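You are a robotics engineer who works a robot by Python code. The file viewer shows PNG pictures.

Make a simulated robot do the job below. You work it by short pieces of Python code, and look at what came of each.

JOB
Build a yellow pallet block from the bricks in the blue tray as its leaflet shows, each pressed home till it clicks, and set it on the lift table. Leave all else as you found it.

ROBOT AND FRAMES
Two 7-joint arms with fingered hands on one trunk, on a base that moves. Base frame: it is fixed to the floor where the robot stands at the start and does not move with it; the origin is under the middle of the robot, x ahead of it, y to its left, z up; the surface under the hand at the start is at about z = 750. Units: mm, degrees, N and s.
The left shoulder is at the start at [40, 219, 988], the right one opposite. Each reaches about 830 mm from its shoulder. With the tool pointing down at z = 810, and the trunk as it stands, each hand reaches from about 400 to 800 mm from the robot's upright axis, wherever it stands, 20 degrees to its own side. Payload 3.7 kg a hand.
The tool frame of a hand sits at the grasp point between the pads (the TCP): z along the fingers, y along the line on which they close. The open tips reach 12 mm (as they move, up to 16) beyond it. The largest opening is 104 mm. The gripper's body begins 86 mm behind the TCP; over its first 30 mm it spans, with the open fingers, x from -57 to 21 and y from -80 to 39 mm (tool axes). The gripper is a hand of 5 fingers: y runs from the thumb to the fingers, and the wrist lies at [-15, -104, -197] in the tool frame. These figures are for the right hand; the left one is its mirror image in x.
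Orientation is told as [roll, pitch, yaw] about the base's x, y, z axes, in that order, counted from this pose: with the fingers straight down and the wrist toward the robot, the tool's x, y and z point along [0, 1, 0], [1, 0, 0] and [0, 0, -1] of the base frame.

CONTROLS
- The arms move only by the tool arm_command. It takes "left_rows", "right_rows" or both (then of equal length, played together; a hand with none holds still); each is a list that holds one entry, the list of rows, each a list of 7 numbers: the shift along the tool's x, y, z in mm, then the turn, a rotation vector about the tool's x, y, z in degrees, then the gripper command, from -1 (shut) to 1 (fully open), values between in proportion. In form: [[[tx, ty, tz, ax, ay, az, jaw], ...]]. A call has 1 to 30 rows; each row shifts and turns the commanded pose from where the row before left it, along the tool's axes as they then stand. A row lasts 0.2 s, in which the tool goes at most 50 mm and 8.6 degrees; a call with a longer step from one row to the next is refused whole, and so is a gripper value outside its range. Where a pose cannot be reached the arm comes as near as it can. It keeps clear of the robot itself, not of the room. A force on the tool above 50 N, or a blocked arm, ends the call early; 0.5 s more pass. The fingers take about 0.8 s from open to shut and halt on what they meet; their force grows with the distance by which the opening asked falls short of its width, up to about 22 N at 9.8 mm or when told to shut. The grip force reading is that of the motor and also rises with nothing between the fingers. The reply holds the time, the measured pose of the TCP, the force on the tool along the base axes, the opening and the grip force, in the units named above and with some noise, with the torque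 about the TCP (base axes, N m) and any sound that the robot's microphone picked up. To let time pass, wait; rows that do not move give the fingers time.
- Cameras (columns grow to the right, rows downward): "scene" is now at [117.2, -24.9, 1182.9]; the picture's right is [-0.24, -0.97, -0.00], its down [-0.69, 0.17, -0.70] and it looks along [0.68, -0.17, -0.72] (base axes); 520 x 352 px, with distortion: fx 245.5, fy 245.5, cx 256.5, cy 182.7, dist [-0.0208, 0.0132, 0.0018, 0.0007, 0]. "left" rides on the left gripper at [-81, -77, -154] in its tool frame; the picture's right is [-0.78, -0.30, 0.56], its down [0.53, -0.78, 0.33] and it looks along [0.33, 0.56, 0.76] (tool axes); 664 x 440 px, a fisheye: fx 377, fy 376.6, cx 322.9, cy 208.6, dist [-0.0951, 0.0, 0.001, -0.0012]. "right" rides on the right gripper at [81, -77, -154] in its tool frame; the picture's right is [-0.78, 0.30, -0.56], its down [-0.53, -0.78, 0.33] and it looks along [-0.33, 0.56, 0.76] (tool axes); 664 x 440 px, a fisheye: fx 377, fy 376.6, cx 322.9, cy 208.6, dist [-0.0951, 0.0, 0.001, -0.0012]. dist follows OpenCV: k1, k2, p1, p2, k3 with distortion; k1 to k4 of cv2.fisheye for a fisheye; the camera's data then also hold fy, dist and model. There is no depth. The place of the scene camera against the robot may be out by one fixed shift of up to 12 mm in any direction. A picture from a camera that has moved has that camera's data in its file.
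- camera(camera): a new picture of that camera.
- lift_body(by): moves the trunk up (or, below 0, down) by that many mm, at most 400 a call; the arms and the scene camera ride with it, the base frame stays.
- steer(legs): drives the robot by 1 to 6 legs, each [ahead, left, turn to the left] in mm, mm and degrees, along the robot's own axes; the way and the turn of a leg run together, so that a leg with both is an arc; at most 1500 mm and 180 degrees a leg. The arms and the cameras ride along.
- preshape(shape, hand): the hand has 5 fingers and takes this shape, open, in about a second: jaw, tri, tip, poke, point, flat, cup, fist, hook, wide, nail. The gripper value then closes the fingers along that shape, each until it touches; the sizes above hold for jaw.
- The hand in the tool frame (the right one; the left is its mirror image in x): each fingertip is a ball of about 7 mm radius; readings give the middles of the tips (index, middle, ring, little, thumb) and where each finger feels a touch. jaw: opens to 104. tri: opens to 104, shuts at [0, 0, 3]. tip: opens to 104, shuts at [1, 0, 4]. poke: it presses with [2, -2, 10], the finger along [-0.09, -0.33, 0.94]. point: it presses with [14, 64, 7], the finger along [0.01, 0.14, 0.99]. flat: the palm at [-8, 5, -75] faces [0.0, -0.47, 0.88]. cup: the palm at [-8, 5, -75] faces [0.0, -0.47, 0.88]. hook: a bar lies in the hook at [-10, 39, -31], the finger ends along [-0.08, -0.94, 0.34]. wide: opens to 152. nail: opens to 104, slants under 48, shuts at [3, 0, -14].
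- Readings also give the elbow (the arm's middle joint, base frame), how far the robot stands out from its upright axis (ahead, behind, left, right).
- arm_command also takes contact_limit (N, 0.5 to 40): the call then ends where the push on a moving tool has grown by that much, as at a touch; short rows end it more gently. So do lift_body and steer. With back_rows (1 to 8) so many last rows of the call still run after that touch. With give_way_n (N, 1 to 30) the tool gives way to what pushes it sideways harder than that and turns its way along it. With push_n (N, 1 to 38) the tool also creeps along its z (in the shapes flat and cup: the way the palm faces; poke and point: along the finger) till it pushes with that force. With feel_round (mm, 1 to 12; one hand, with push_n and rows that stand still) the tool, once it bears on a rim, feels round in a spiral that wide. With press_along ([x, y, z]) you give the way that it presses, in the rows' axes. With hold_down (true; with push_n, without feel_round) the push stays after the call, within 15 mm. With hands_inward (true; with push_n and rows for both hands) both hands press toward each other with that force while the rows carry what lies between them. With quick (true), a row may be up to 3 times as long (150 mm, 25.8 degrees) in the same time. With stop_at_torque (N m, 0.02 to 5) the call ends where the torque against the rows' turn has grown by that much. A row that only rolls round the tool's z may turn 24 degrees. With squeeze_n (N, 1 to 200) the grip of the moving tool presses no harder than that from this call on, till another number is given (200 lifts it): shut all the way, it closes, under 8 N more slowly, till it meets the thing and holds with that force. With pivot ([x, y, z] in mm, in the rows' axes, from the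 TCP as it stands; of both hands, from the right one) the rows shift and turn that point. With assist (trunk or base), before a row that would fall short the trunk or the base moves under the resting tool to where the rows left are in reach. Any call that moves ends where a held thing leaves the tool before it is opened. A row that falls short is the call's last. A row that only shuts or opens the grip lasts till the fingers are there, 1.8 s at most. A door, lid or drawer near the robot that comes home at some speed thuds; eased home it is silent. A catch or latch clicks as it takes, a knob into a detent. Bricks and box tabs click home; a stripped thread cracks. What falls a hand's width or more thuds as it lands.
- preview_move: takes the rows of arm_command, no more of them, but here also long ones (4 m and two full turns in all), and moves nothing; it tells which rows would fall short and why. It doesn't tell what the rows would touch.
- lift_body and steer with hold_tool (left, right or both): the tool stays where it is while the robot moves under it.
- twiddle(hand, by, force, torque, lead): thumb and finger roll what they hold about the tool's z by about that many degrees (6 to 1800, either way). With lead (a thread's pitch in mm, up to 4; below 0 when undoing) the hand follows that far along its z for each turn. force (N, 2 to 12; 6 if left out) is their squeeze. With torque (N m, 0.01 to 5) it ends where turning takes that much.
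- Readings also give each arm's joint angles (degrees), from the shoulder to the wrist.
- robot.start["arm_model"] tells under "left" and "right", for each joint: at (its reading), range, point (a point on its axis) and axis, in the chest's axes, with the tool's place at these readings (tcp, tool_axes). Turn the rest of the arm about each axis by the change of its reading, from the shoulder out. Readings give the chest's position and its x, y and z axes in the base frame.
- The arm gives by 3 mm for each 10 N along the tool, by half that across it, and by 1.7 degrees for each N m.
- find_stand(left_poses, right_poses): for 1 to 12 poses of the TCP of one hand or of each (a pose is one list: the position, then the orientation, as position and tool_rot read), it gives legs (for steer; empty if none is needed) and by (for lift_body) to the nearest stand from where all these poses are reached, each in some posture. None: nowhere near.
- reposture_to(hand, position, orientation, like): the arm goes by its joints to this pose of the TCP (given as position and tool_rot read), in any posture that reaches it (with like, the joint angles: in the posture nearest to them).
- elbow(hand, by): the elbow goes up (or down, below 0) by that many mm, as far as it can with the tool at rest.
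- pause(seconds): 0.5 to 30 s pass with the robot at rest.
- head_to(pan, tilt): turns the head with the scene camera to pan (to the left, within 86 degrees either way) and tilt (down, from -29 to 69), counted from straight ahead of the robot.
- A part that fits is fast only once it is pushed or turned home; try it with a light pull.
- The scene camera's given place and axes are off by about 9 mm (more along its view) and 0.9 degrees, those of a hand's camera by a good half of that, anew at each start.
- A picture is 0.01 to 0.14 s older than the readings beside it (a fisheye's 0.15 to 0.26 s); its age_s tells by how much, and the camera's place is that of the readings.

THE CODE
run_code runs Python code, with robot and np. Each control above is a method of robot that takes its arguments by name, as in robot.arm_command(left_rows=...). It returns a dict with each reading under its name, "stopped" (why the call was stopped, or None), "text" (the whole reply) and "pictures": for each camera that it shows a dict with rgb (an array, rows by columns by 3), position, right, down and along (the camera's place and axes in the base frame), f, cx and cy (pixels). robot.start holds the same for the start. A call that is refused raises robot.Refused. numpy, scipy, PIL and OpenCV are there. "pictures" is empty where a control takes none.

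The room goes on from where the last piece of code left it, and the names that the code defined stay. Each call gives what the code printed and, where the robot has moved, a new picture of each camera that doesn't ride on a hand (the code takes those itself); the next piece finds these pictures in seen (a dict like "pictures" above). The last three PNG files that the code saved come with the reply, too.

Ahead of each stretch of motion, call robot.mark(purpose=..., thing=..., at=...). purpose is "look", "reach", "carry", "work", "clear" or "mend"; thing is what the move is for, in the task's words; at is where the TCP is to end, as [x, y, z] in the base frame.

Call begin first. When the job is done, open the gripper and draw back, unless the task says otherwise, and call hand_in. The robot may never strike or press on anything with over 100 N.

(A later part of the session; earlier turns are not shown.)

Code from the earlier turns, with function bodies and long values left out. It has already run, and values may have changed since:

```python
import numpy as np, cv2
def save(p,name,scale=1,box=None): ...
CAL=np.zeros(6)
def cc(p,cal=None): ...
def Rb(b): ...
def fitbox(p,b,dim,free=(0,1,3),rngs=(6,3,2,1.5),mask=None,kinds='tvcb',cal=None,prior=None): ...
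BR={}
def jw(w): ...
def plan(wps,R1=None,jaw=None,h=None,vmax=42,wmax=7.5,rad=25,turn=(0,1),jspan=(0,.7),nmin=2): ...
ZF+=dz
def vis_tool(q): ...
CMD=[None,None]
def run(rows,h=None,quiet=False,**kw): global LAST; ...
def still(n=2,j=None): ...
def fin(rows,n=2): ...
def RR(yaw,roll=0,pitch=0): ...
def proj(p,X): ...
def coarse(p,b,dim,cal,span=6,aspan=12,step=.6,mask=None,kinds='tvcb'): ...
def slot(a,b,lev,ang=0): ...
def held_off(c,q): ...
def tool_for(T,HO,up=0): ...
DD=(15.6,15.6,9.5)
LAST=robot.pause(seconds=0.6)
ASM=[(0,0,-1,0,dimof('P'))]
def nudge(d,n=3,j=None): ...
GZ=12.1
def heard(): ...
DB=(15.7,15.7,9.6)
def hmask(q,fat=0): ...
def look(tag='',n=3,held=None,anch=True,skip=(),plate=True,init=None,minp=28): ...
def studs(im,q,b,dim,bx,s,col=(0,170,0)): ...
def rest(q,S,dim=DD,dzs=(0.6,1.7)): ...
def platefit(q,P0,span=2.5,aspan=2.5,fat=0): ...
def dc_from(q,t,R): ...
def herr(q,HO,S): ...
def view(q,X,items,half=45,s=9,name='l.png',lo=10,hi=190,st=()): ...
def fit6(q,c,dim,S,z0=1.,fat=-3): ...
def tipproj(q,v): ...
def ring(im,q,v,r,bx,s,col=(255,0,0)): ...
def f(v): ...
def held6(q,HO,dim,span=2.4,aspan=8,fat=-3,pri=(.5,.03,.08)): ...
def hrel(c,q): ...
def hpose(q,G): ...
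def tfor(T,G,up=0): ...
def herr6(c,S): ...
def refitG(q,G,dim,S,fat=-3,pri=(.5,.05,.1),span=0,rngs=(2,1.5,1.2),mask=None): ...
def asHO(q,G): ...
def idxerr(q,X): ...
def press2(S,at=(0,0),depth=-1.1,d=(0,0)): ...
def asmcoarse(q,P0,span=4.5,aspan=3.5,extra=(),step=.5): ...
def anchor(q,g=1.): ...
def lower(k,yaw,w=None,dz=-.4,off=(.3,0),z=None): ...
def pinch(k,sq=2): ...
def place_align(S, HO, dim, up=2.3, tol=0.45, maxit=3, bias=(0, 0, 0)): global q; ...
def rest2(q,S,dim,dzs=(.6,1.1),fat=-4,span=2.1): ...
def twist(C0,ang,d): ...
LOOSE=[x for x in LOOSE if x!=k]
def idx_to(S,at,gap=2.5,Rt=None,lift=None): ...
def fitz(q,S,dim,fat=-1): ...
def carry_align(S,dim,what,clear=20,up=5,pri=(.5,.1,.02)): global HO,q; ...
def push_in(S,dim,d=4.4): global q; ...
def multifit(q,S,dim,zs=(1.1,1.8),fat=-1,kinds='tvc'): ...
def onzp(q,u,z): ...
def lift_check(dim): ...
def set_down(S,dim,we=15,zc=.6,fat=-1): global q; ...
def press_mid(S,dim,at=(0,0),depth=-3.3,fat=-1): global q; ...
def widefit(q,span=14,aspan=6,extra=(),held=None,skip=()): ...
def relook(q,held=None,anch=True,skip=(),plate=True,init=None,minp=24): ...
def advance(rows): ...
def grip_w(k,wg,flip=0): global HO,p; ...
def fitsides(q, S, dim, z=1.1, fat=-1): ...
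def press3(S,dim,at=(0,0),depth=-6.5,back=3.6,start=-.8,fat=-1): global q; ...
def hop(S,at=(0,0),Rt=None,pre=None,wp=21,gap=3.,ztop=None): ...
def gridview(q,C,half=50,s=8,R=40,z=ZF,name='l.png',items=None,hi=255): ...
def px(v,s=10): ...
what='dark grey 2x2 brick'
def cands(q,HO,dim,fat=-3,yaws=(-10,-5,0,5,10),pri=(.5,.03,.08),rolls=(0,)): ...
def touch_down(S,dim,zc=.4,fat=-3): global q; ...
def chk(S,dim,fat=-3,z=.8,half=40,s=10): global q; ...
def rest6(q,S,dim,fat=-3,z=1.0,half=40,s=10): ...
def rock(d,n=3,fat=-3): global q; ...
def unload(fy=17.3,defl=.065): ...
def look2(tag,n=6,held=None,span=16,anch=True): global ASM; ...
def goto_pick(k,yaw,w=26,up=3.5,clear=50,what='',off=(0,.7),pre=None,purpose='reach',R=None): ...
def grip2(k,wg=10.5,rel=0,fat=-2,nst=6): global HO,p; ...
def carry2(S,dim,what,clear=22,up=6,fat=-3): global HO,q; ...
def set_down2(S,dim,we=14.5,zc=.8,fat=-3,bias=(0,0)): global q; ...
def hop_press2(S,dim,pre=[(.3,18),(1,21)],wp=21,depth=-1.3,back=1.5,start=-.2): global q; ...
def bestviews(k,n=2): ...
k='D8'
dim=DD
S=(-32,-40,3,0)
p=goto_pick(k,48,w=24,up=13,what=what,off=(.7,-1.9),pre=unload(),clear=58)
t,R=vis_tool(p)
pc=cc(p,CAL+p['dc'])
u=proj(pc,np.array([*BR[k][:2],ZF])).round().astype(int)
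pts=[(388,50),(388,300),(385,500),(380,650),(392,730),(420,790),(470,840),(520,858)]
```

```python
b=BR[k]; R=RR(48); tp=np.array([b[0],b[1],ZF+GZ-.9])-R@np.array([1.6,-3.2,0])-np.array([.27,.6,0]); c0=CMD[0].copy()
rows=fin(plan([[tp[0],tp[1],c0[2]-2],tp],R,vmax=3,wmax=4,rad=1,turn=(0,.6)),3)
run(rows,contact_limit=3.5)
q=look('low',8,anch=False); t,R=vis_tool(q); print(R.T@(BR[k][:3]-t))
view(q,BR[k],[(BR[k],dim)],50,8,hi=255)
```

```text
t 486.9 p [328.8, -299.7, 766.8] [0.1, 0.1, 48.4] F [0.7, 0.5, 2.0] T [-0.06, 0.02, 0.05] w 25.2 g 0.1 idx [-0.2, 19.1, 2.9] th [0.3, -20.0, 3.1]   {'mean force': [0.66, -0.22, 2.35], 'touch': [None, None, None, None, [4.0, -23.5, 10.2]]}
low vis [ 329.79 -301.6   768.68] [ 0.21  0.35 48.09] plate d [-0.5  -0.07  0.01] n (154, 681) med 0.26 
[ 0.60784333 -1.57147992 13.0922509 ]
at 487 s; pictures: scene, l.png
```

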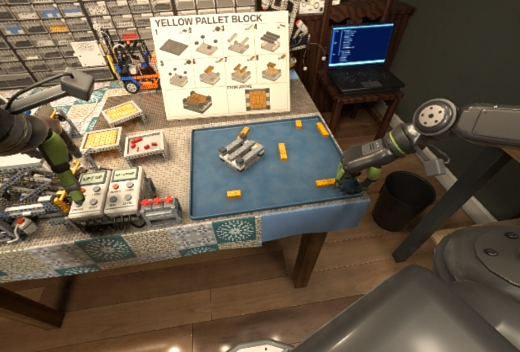

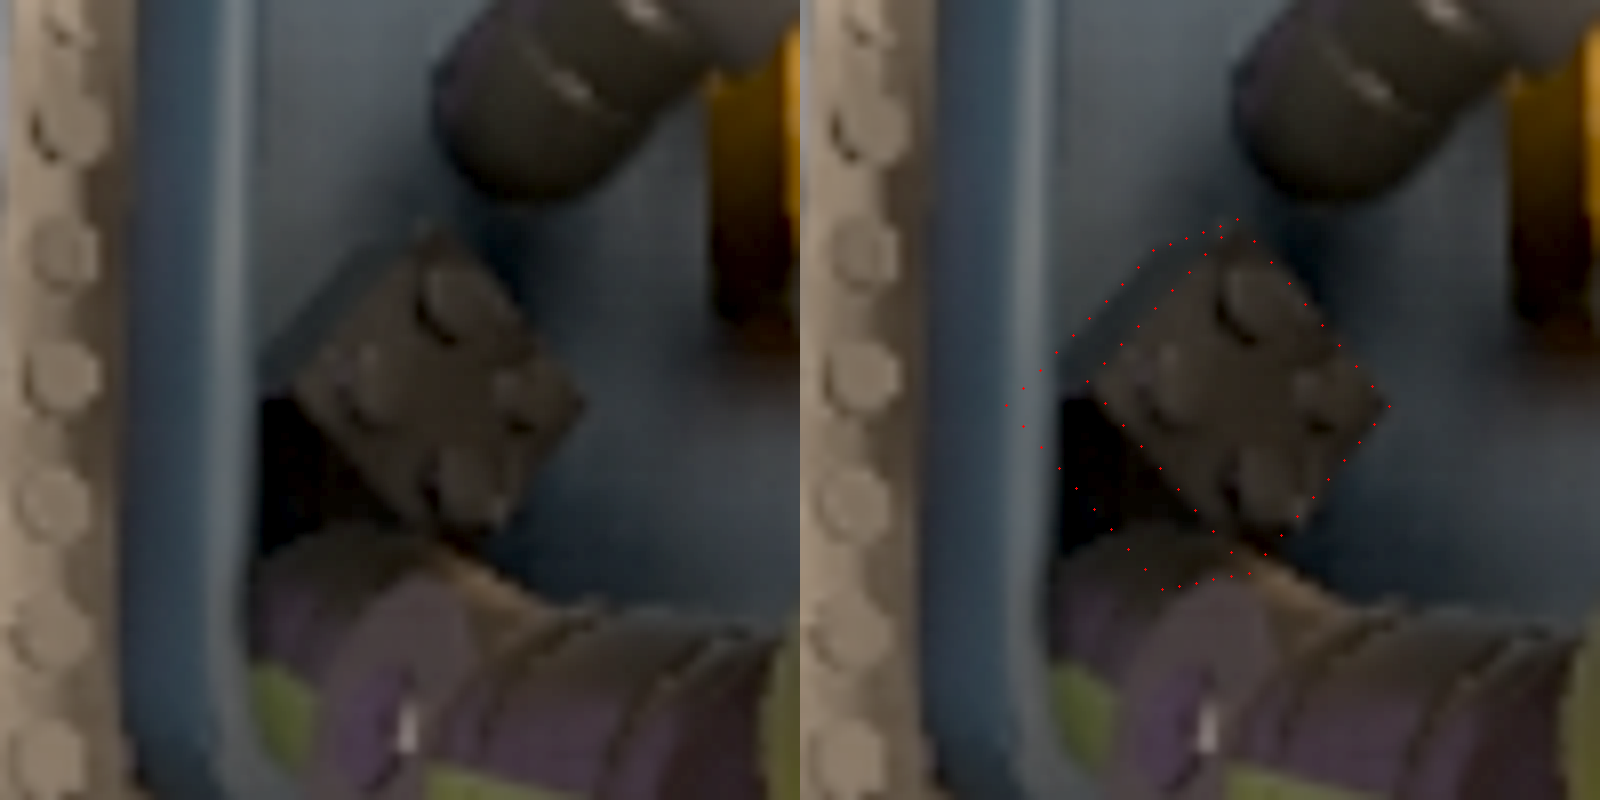

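```python
y_=CMD[1][:,1]*[1,1,0]
run([nudge(y_*1.2,0)[0],nudge(y_*1.3,0,jw(10.5))[0]]+still(6,jw(10.5)),squeeze_n=8); LOOSE.remove(k)
p=look('g',8,anch=False,plate=False); t,R=vis_tool(p)
b=np.r_[(t+R@np.array([.3,-.7,11.7]))[:2],ZF,42]
c_,s=coarse(p,b,dim,CAL+p['dc'],3,20,.3,hmask(p,-2))
c,e,n=fitbox(p,c_,dim,cal=CAL+p['dc'],rngs=(2,1.5,1.2),mask=hmask(p,-2)); HO=held_off(c,p); print('grip',HO[0].round(2),round(HO[1],1),round(e,2),n,s)
view(p,c,[(c,dim)],50,8,hi=200)
```

```text
t 489.0 p [330.9, -296.8, 767.2] [0.2, -0.1, 48.3] F [0.2, 1.8, 1.8] T [0.0, -0.02, 0.01] w 12.2 g 4.0 idx [1.5, 12.9, 3.6] th [0.8, -13.4, 3.2]   {'mean force': [0.78, 0.43, 2.22], 'touch': [[1.7, 10.5, 5.7], None, None, None, [-0.7, -7.2, 3.0]]}
g vis [ 331.27 -299.31  768.28] [ 0.29  0.06 48.14] plate d [ 0. -0.  0.] n (143, 697) med 0.29 (plate kept)
grip [-0.58  0.98 12.68] -5.3 0.15 16 4.842327407256269
at 489 s; pictures: scene, l.png
```

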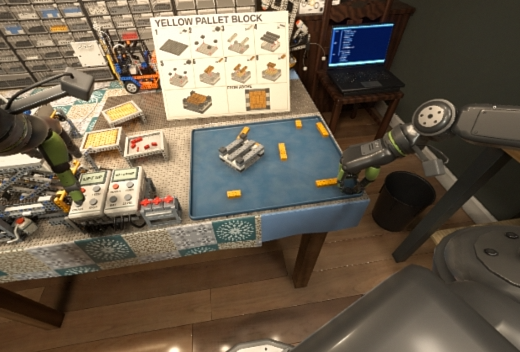

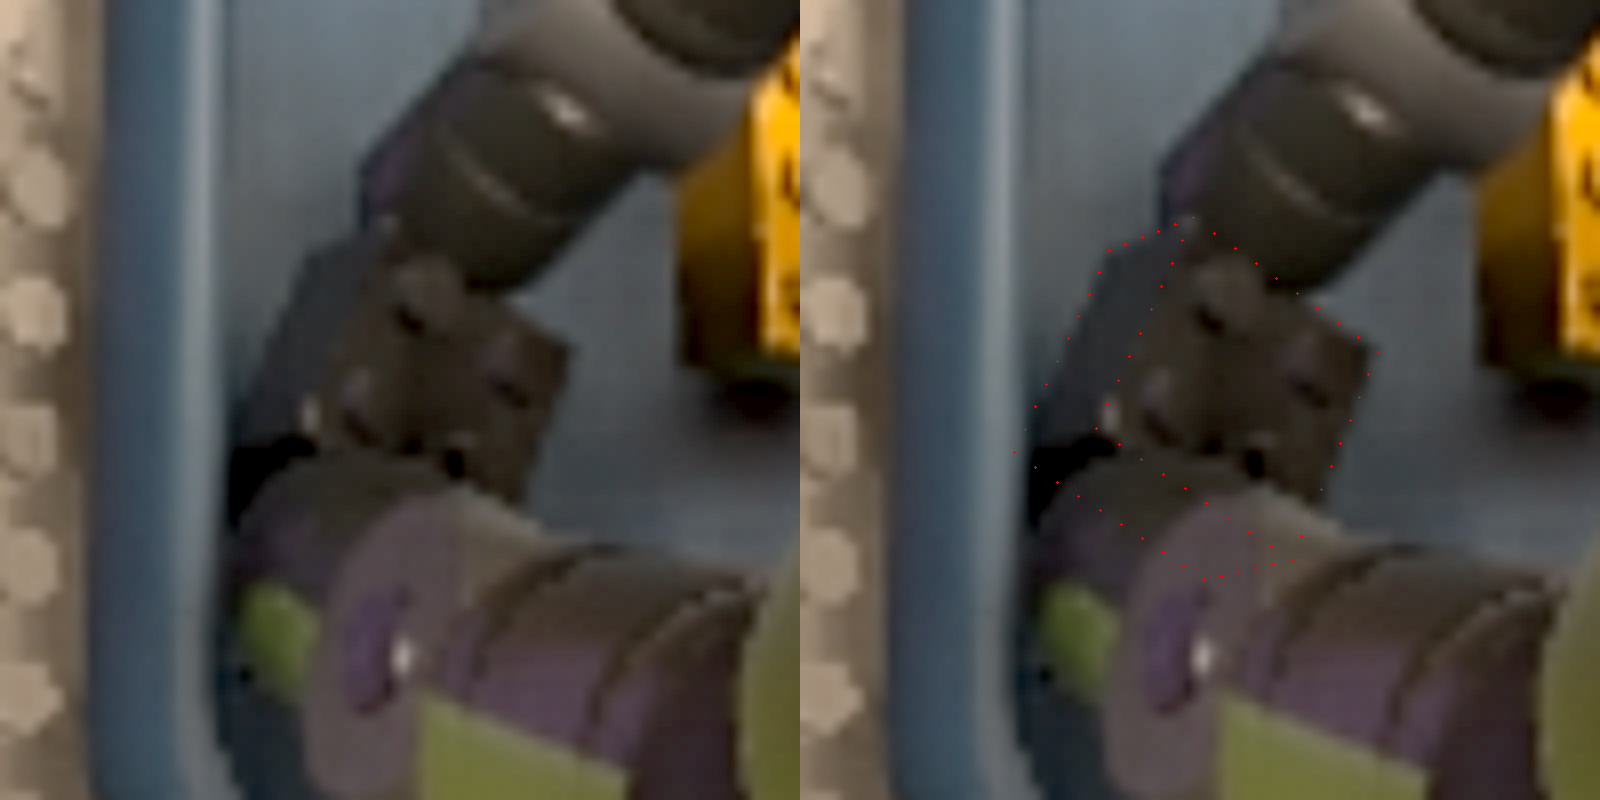

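```python
robot.mark(purpose='carry',thing=what,at=[round(x) for x in tool_for(slot(*S),HO,0)[0]])
if lift_check(dim):
    c=carry2(S,dim,what,up=7)
```

```text
lift g 5.5 w 12.2 [[1.3, 7.9, 3.8], None, None, None, [0.0, -7.4, 2.3]] None
t 493.8 p [556.7, -179.5, 807.3] [0.0, -0.1, 22.8] F [-0.7, 0.2, 0.0] T [0.04, -0.01, -0.01] w 11.3 g 1.9 idx [0.1, 14.6, 3.9] th [-0.1, -14.0, 2.6]   {'mean force': [0.02, -0.04, -0.15], 'touch': [[1.3, 9.1, 4.8], None, None, None, [0.7, -6.6, 3.1]]}
hover vis [ 557.9  -184.16  807.7 ] [-0.11 -0.11 22.58] plate d [ 0.9  -0.23  0.21] n (186, 651) med 0.10   vis-cmd [-0.98  0.96  0.42] [-0.06 -0.14 -0.04]
held [-0.06 -0.37 11.37] -2.3 tilt [-3.1 -0.6] e 0.16 n 26
[-2.95  2.19  8.74  2.69 -3.12 -0.56]
al vis [ 561.39 -185.68  802.42] [ 0.21 -0.01 20.27] plate d [ 0.01 -0.04 -0.01] n (187, 659) med 0.10   vis-cmd [-0.02 -0.29  0.76] [0.2  0.06 0.37]
   err [-0.09 -0.19  3.45  0.38] [0.1, -0.1, 0.03] 
held [ 0.13 -0.01 11.35] -2.9 tilt [0.6 4.3] e 0.17 n 26
[ 0.27  0.01  3.47 -0.19  0.61  4.31]
at 496 s; pictures: scene, l.png
```

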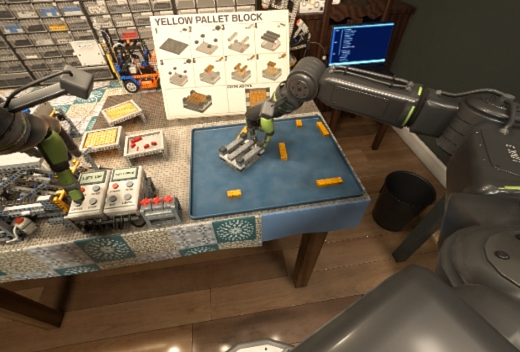

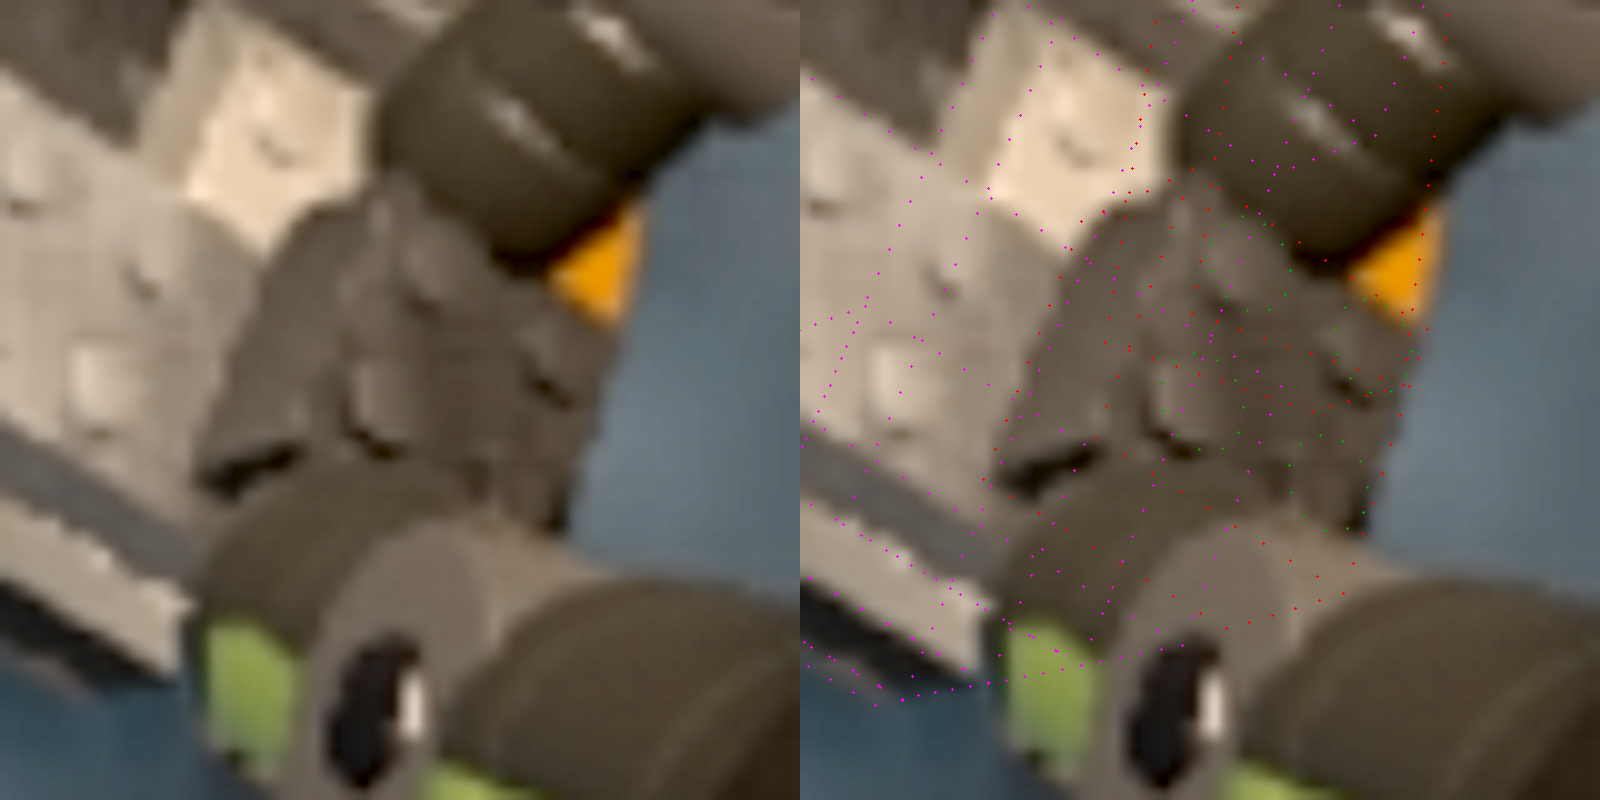

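```python
c=set_down2(S,dim,we=14.8,bias=(-.4,0)); c2=rest6(q,S,dim); print(LAST['right_fingertips'][0],LAST['right_fingertips'][4],LAST['right_gripper_width'])
```

```text
chk vis [ 561.34 -186.29  800.45] [ 0.21 -0.01 20.26] plate d [0.01 0.02 0.01] n (181, 644) med 0.10 
F [-0.33, 0.08, 1.08] hand err [-0.17 -0.66  1.5   0.07] 0.1 [[0.9, 8.1, 3.9], None, None, None, [-0.2, -7.5, 3.2]]
held [-0.13  0.41 11.19] -1.6 tilt [-2.   0.4] e 0.18 n 28
   brick [ 0.44 -0.8   1.67  1.14 -1.96  0.38]
  rest6 [ 0.62 -0.94  1.36  1.08 -1.88  0.4 ] e 0.16 n 29
[0.5, 15.1, 4.5] [0.1, -14.6, 2.7] 13.8
at 497 s; pictures: scene, l.png
```

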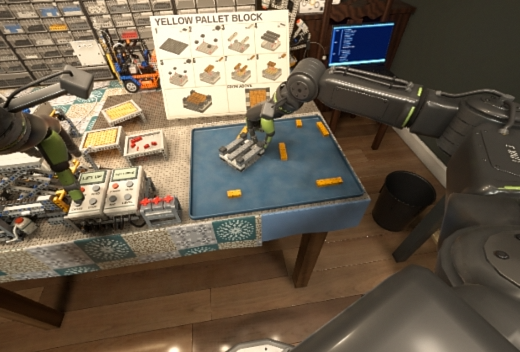

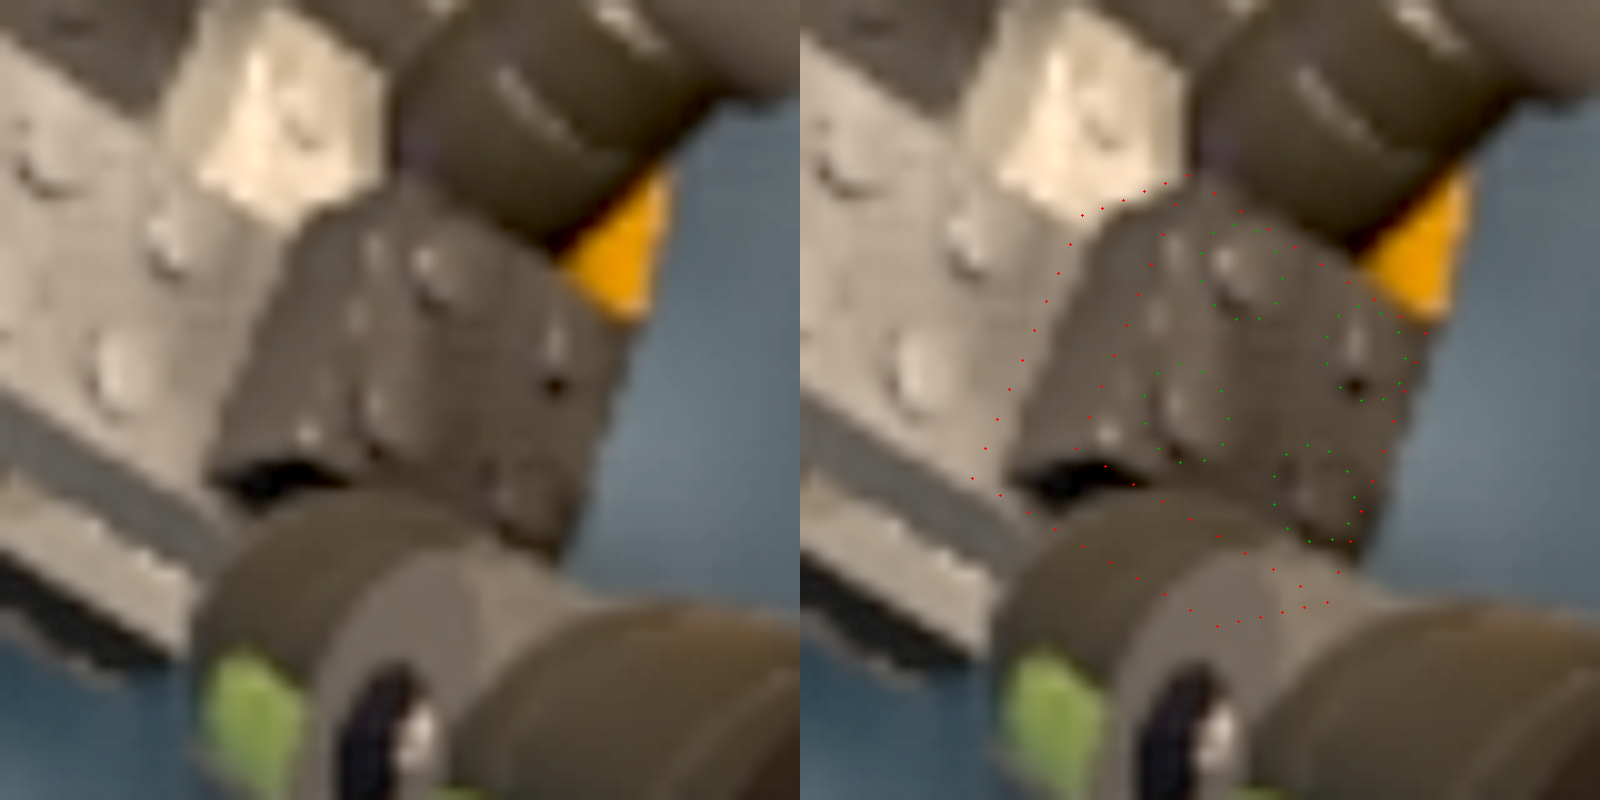

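```python
robot.mark(purpose='work',thing=what,at=[round(x) for x in CMD[0]])
print(Rb(BR['P']).T@(CMD[0]-q['vt']))
run(nudge(Rb(BR['P'])@[-.35,.85,0],4),quiet=True)
c=chk(S,dim); c2=rest6(q,S,dim)
```

```text
[-0.15000167  0.65694365 -0.69533979]
chk vis [ 560.94 -185.47  799.84] [ 0.21 -0.02 20.27] plate d [0.07 0.03 0.06] n (181, 659) med 0.11 
F [0.19, -0.17, -0.12] hand err [-0.42  0.26  0.89  0.02] 5.4 [[1.2, 7.8, 3.4], None, None, None, [0.2, -7.7, 1.7]]
held [-0.24  0.73 11.2 ] -0.6 tilt [1.9 0.3] e 0.20 n 26
   brick [0.51 0.04 1.04 2.08 1.91 0.3 ]
  rest6 [ 0.49 -0.09  1.04  0.96 -1.6  -0.44] e 0.15 n 27
at 499 s; pictures: scene, l.png
```

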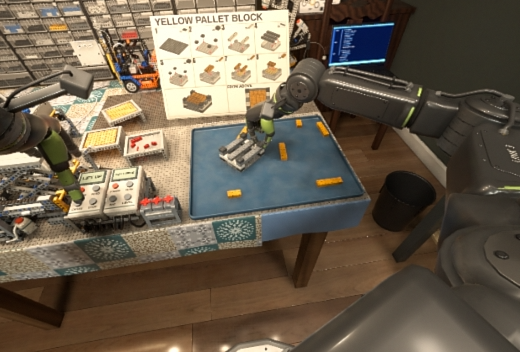

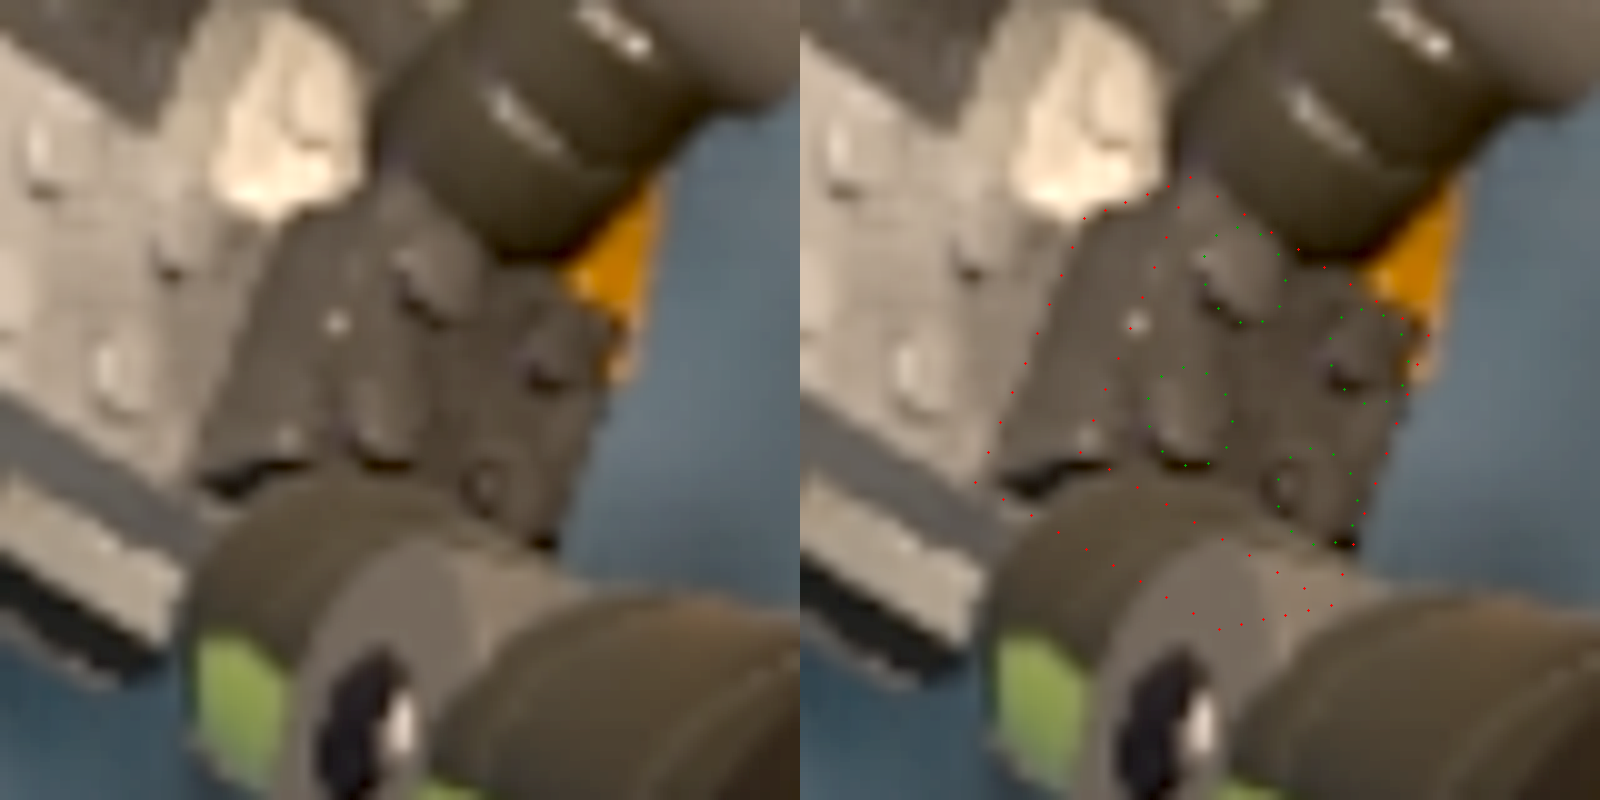

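```python
ok=hop_press2(S,dim,pre=[(0,18.2),(.5,21),(1,21)])
```

```text
t 501.1 p [543.9, -192.7, 812.1] [0.3, 0.0, 20.5] F [1.2, -1.1, -0.9] T [0.04, -0.01, 0.0] w 19.5 g 0.1 idx [1.0, 14.8, 3.2] th [-0.2, -14.8, 2.3]   {'mean force': [0.17, -0.01, -0.12]}
hop vis [ 544.8  -195.98  813.71] [ 0.24 -0.   20.21] plate d [ 0.03 -0.03 -0.05] n (202, 767) med 0.13   vis-cmd [-0.5  -1.51 -0.28] [0.06 0.03 0.01]
  rest6 [ 2.04 -1.67  1.24 -3.86 -2.48 -5.68] e 0.15 n 26
idx [-0.92 -1.27  4.42]
NOT PRESSED
at 501 s; pictures: scene, l.png
```

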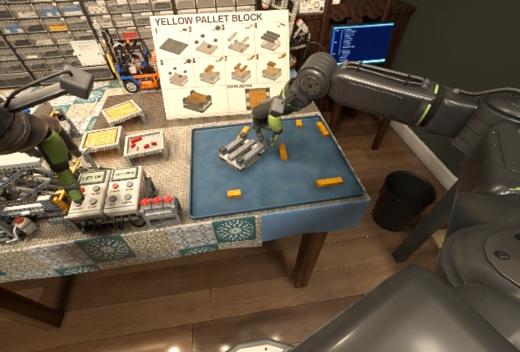

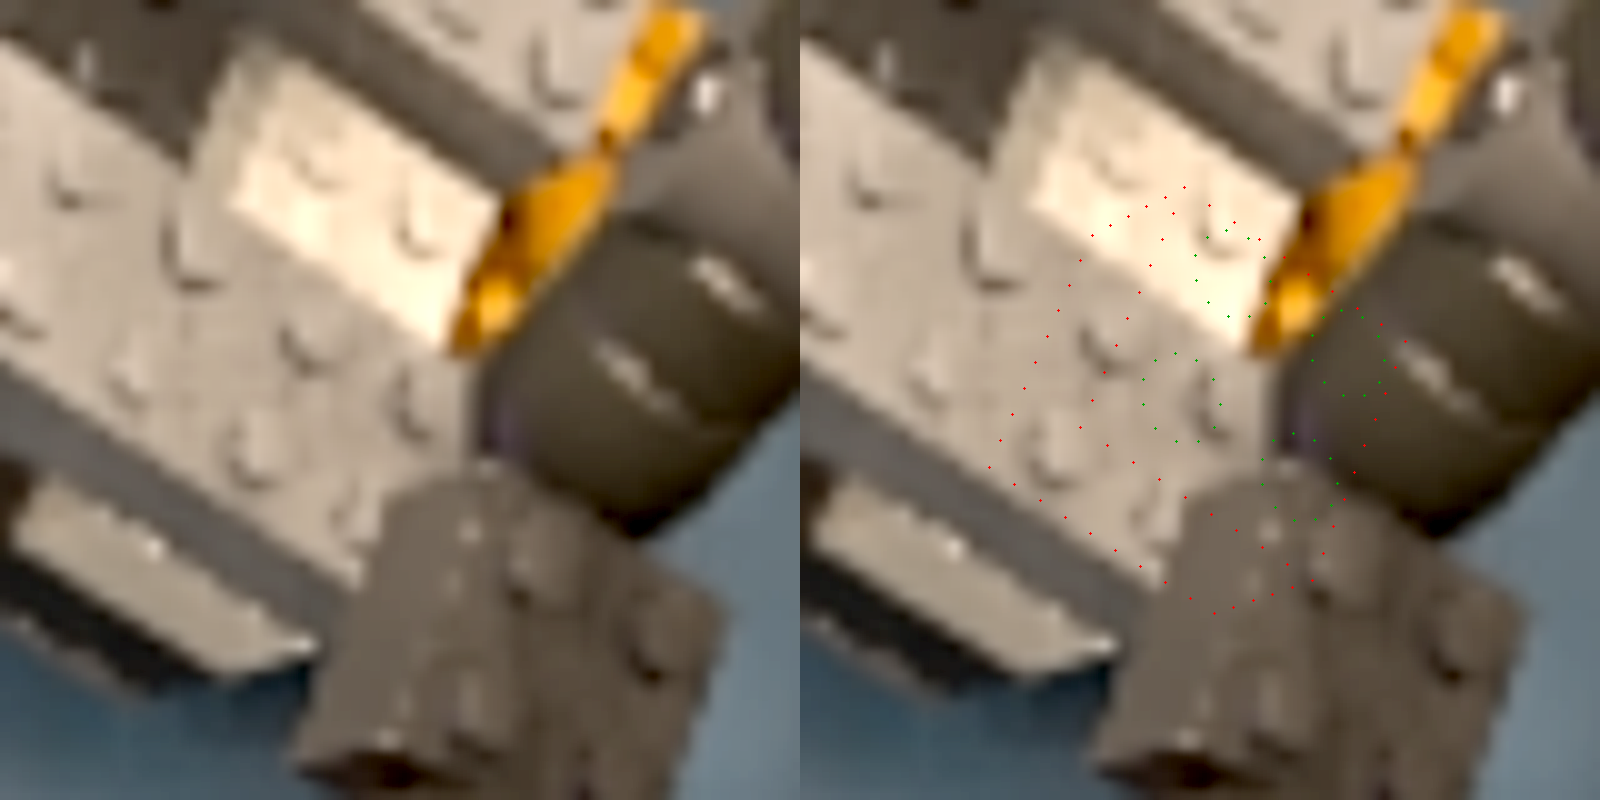

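```python
robot.mark(purpose='mend',thing=what,at=[round(x) for x in tool_for(slot(*S),HO,0)[0]])
run(still(3,jw(16.5)),squeeze_n=4)
q=look('h',10,(HO,dim),anch=False)
c,h=held6(q,HO,dim,span=2.4,aspan=8,fat=-3); view(q,c,[(c,dim)],40,10,lo=30,hi=230,st=[(c,dim)])
```

```text
t 502.0 p [544.0, -192.5, 812.1] [0.3, 0.0, 20.5] F [0.8, 0.0, -0.4] T [0.03, 0.01, -0.03] w 18.7 g 3.7 idx [0.1, 14.4, 3.0] th [0.5, -13.2, 2.4]   {'mean force': [-0.15, 0.33, 0.18], 'touch': [[-0.5, 9.2, 3.4], None, None, None, [-0.4, -7.1, 2.2]]}
h vis [ 544.83 -195.89  813.66] [ 0.24  0.01 20.22] plate d [-0.03 -0.    0.  ] n (206, 747) med 0.12 
held [-0.65  2.23 11.15] 0.3 tilt [ 3.4 -1.5] e 0.17 n 26
at 502 s; pictures: scene, l.png
```

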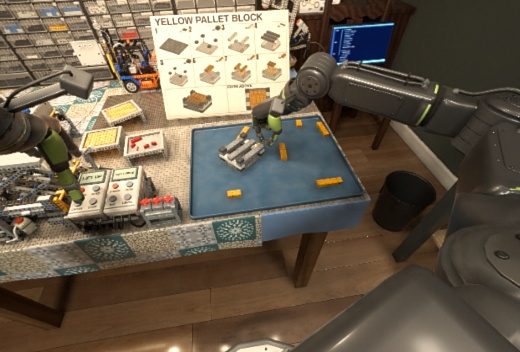

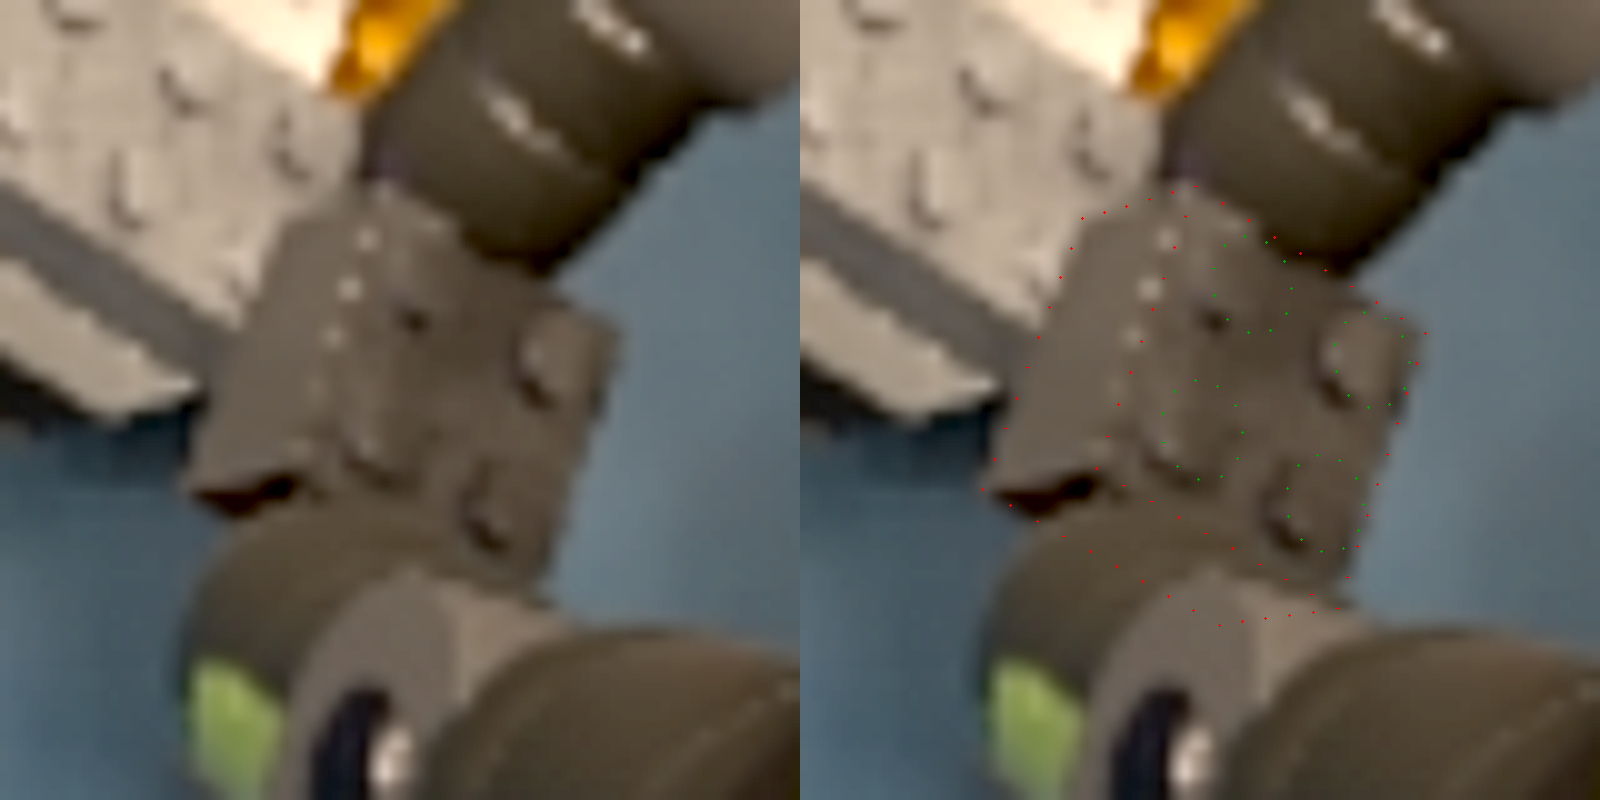

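```python
out=cands(q,(np.array([-.3,1.3,11.2]),-.5),dim,yaws=(-4,0,4))
for o in out[:5]:
    h=held_off(o[1],q); print(round(o[0]),h[0].round(2),round(h[1],1),o[1][4:].round(1),round(o[2],2),o[3])
HO=held_off(out[0][1],q)
tp,Rt=tool_for(slot(*S),HO,2.9); c0=CMD[0].copy()
run(fin(plan([[tp[0],tp[1],c0[2]-4],tp],Rt,vmax=8,rad=5),4))
q=look('al',10,(HO,dim)); c,h=held6(q,HO,dim,span=.6,aspan=2,fat=-3); print(herr6(c,S).round(2),herr(q,HO,S).round(2))
view(q,c,[(c,dim)],40,10,lo=30,hi=230,st=[(c,dim)])
```

```text
103 [-0.62  2.14 11.07] 0.4 [ 3.3 -1.2] 0.13 26
103 [-0.61  1.76 10.53] -1.4 [-2.  -0.7] 0.11 24
102 [-0.63  2.15 11.08] 0.4 [ 3.3 -1.3] 0.14 26
101 [-0.63  2.16 11.09] 0.4 [ 3.3 -1.3] 0.14 26
100 [-0.63  2.07 10.47] 2.7 [-2.6 -7.4] 0.12 24
t 503.7 p [557.4, -181.7, 800.7] [-0.1, 0.0, 17.2] F [-0.5, 0.3, 0.2] T [-0.01, -0.01, -0.01] w 18.7 g 3.9 idx [0.1, 14.4, 3.0] th [0.5, -13.2, 2.4]   {'mean force': [0.12, 0.07, 0.05], 'touch': [[-0.2, 9.2, 2.7], None, None, None, [-0.2, -7.4, 2.5]]}
al vis [ 558.73 -186.04  801.4 ] [-0.18 -0.   16.95] plate d [-0.08  0.    0.02] n (200, 703) med 0.12   vis-cmd [-0.22 -0.39 -0.17] [-0.17 -0.05 -0.19]
held [-0.68  1.46 10.72] -3.3 tilt [-2.1  5.5] e 0.15 n 28
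[-0.94 -0.41  3.07 -3.94 -2.12  5.46] [-0.26 -0.37  2.73 -0.21]
at 504 s; pictures: scene, l.png
```

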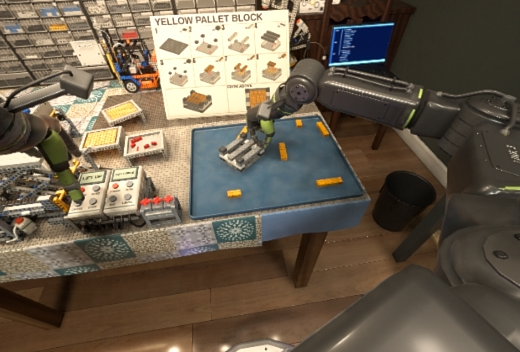

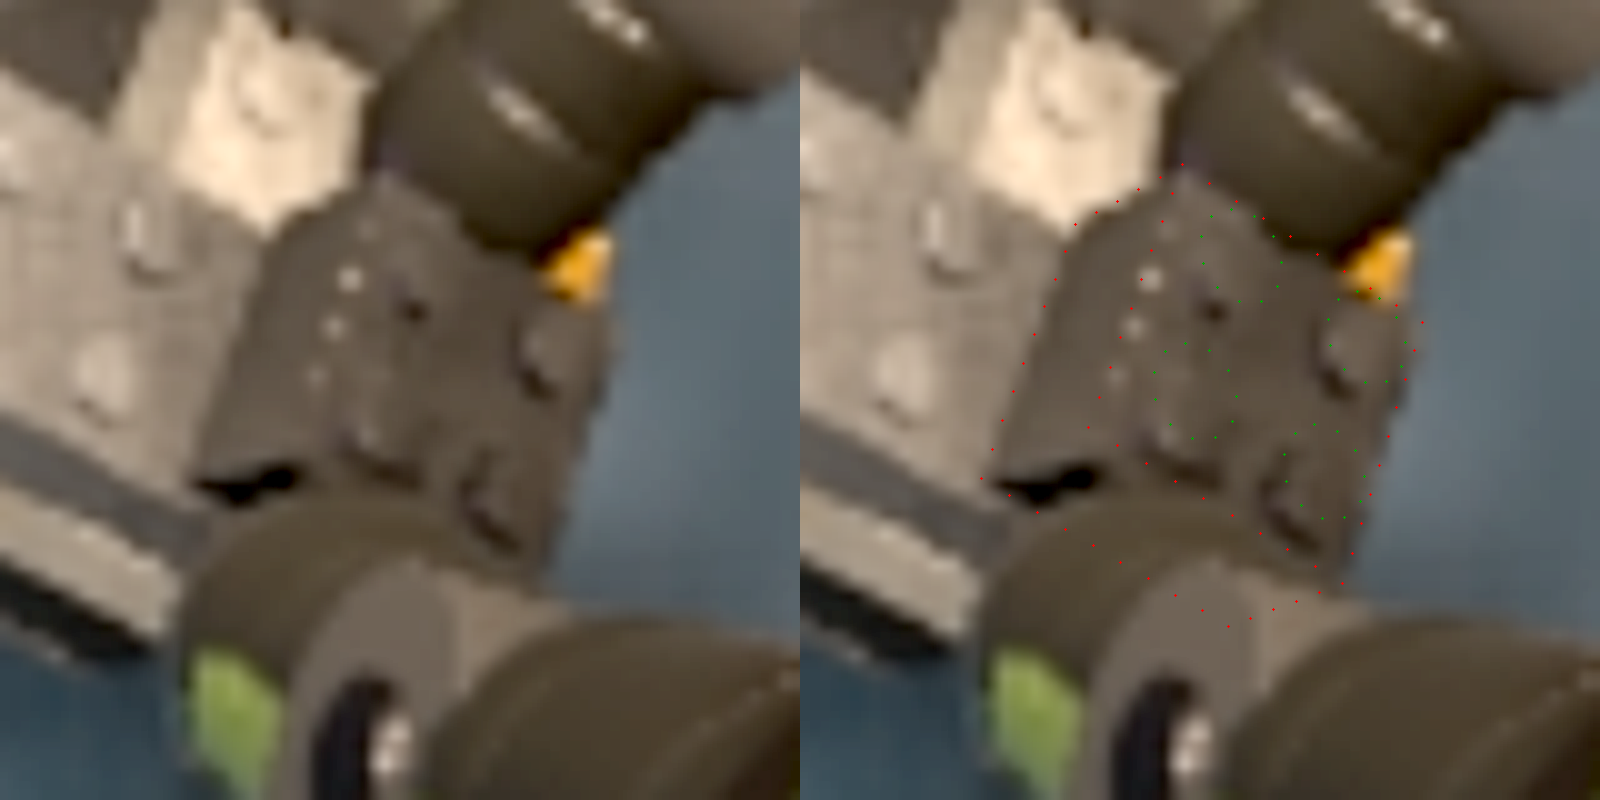

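```python
HO=(np.array([-.62,1.8,10.75]),0.)
e=herr(q,HO,S); Rp=Rb(BR['P']); res=Rp.T@(CMD[0]-q['vt']); print(e,res)
d=np.array([-e[0]-res[0]-.15,-e[1]-res[1]+.25,0]); dz=.9-e[2]-res[2]
run([nudge(Rp@d+[0,0,dz*.5],0)[0],nudge([0,0,dz*.5],0)[0]]+still(3),quiet=True)
c=chk(S,dim); c2=rest6(q,S,dim)
```

```text
[-0.60015175 -0.36046851  3.04800093 -0.63392923] [0.13006274 0.12449915 0.06918592]
chk vis [ 559.97 -184.87  799.23] [-0.17 -0.01 16.98] plate d [ 0.   -0.03 -0.02] n (196, 679) med 0.11 
F [0.04, -0.02, -0.13] hand err [ 0.95  0.41  0.88 -0.59] 3.7 [[0.1, 8.2, 3.4], None, None, None, [0.3, -7.0, 2.3]]
held [-0.5   1.43 10.33] -0.4 tilt [-1.7  1. ] e 0.13 n 27
   brick [ 0.58  0.53  1.3  -1.   -1.7   1.01]
  rest6 [ 0.54  0.59  1.38 -1.   -1.64  1.05] e 0.12 n 27
at 505 s; pictures: scene, l.png
```

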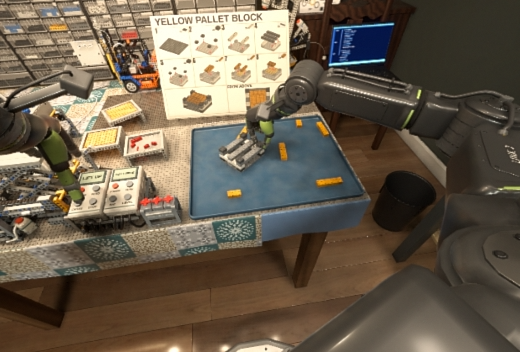

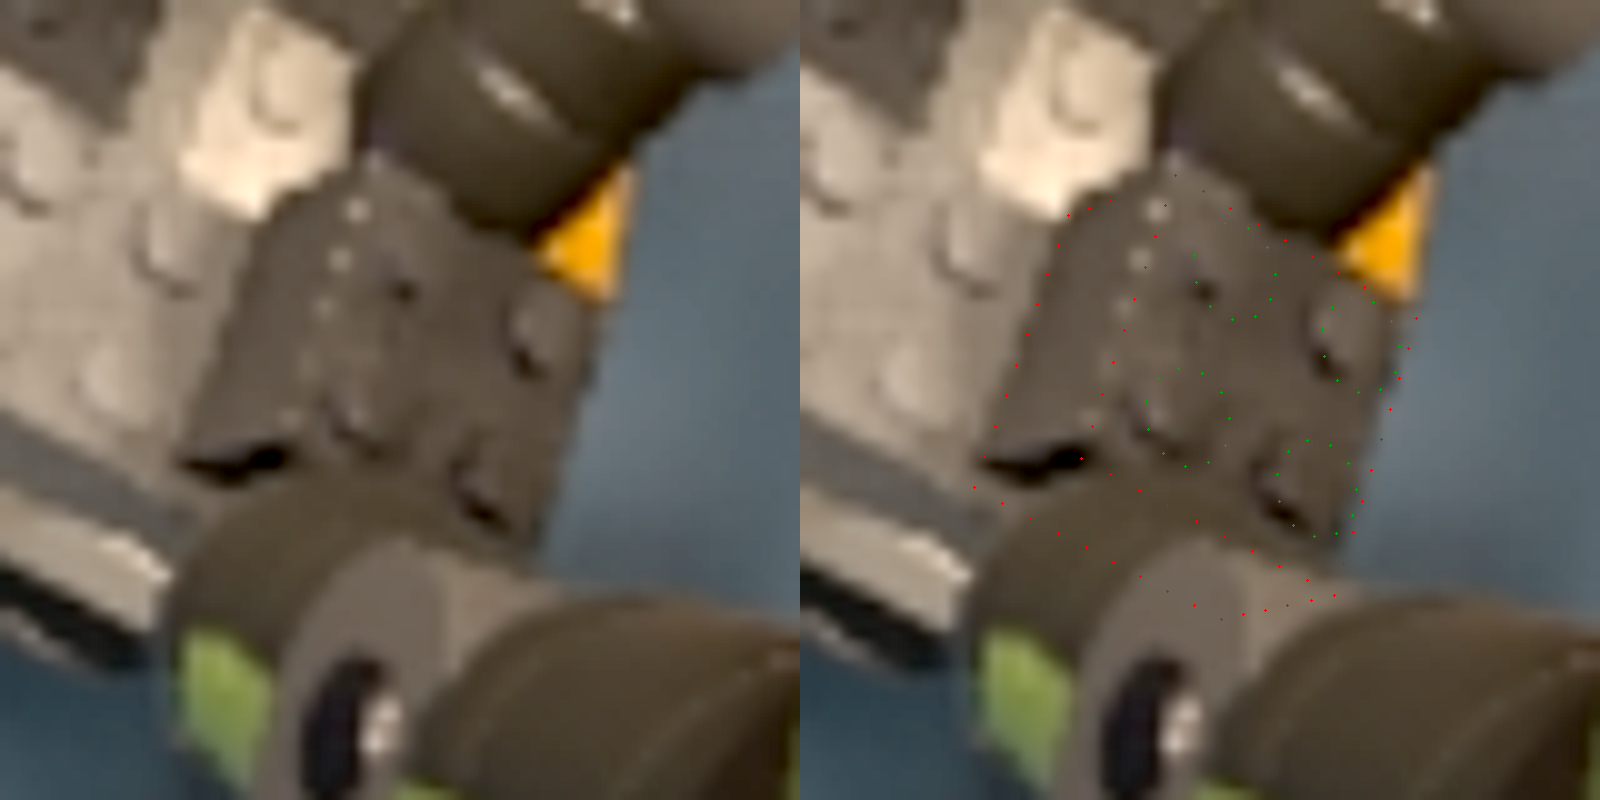

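```python
print(Rb(BR['P']).T@(CMD[0]-q['vt']))
run(nudge(Rb(BR['P'])@[-.5,-.55,-.35],4),quiet=True)
c=chk(S,dim); c2=rest6(q,S,dim)
```

```text
[-1.08525886 -0.12967637  0.02276523]
chk vis [ 559.95 -185.2   798.95] [-0.18  0.01 16.97] plate d [-0.01  0.02  0.02] n (195, 697) med 0.12 
F [-0.21, 0.08, 0.57] hand err [ 0.82  0.09  0.6  -0.61] 4.0 [[0.2, 9.2, 3.6], None, None, None, [-0.2, -7.2, 1.5]]
held [-0.61  1.62 10.44] -0.8 tilt [-2.   0.8] e 0.13 n 26
   brick [ 0.65  0.1   0.91 -1.42 -2.02  0.82]
  rest6 [ 0.47  0.28  1.18 -1.47 -1.85  1.07] e 0.11 n 26
at 506 s; pictures: scene, l.png
```

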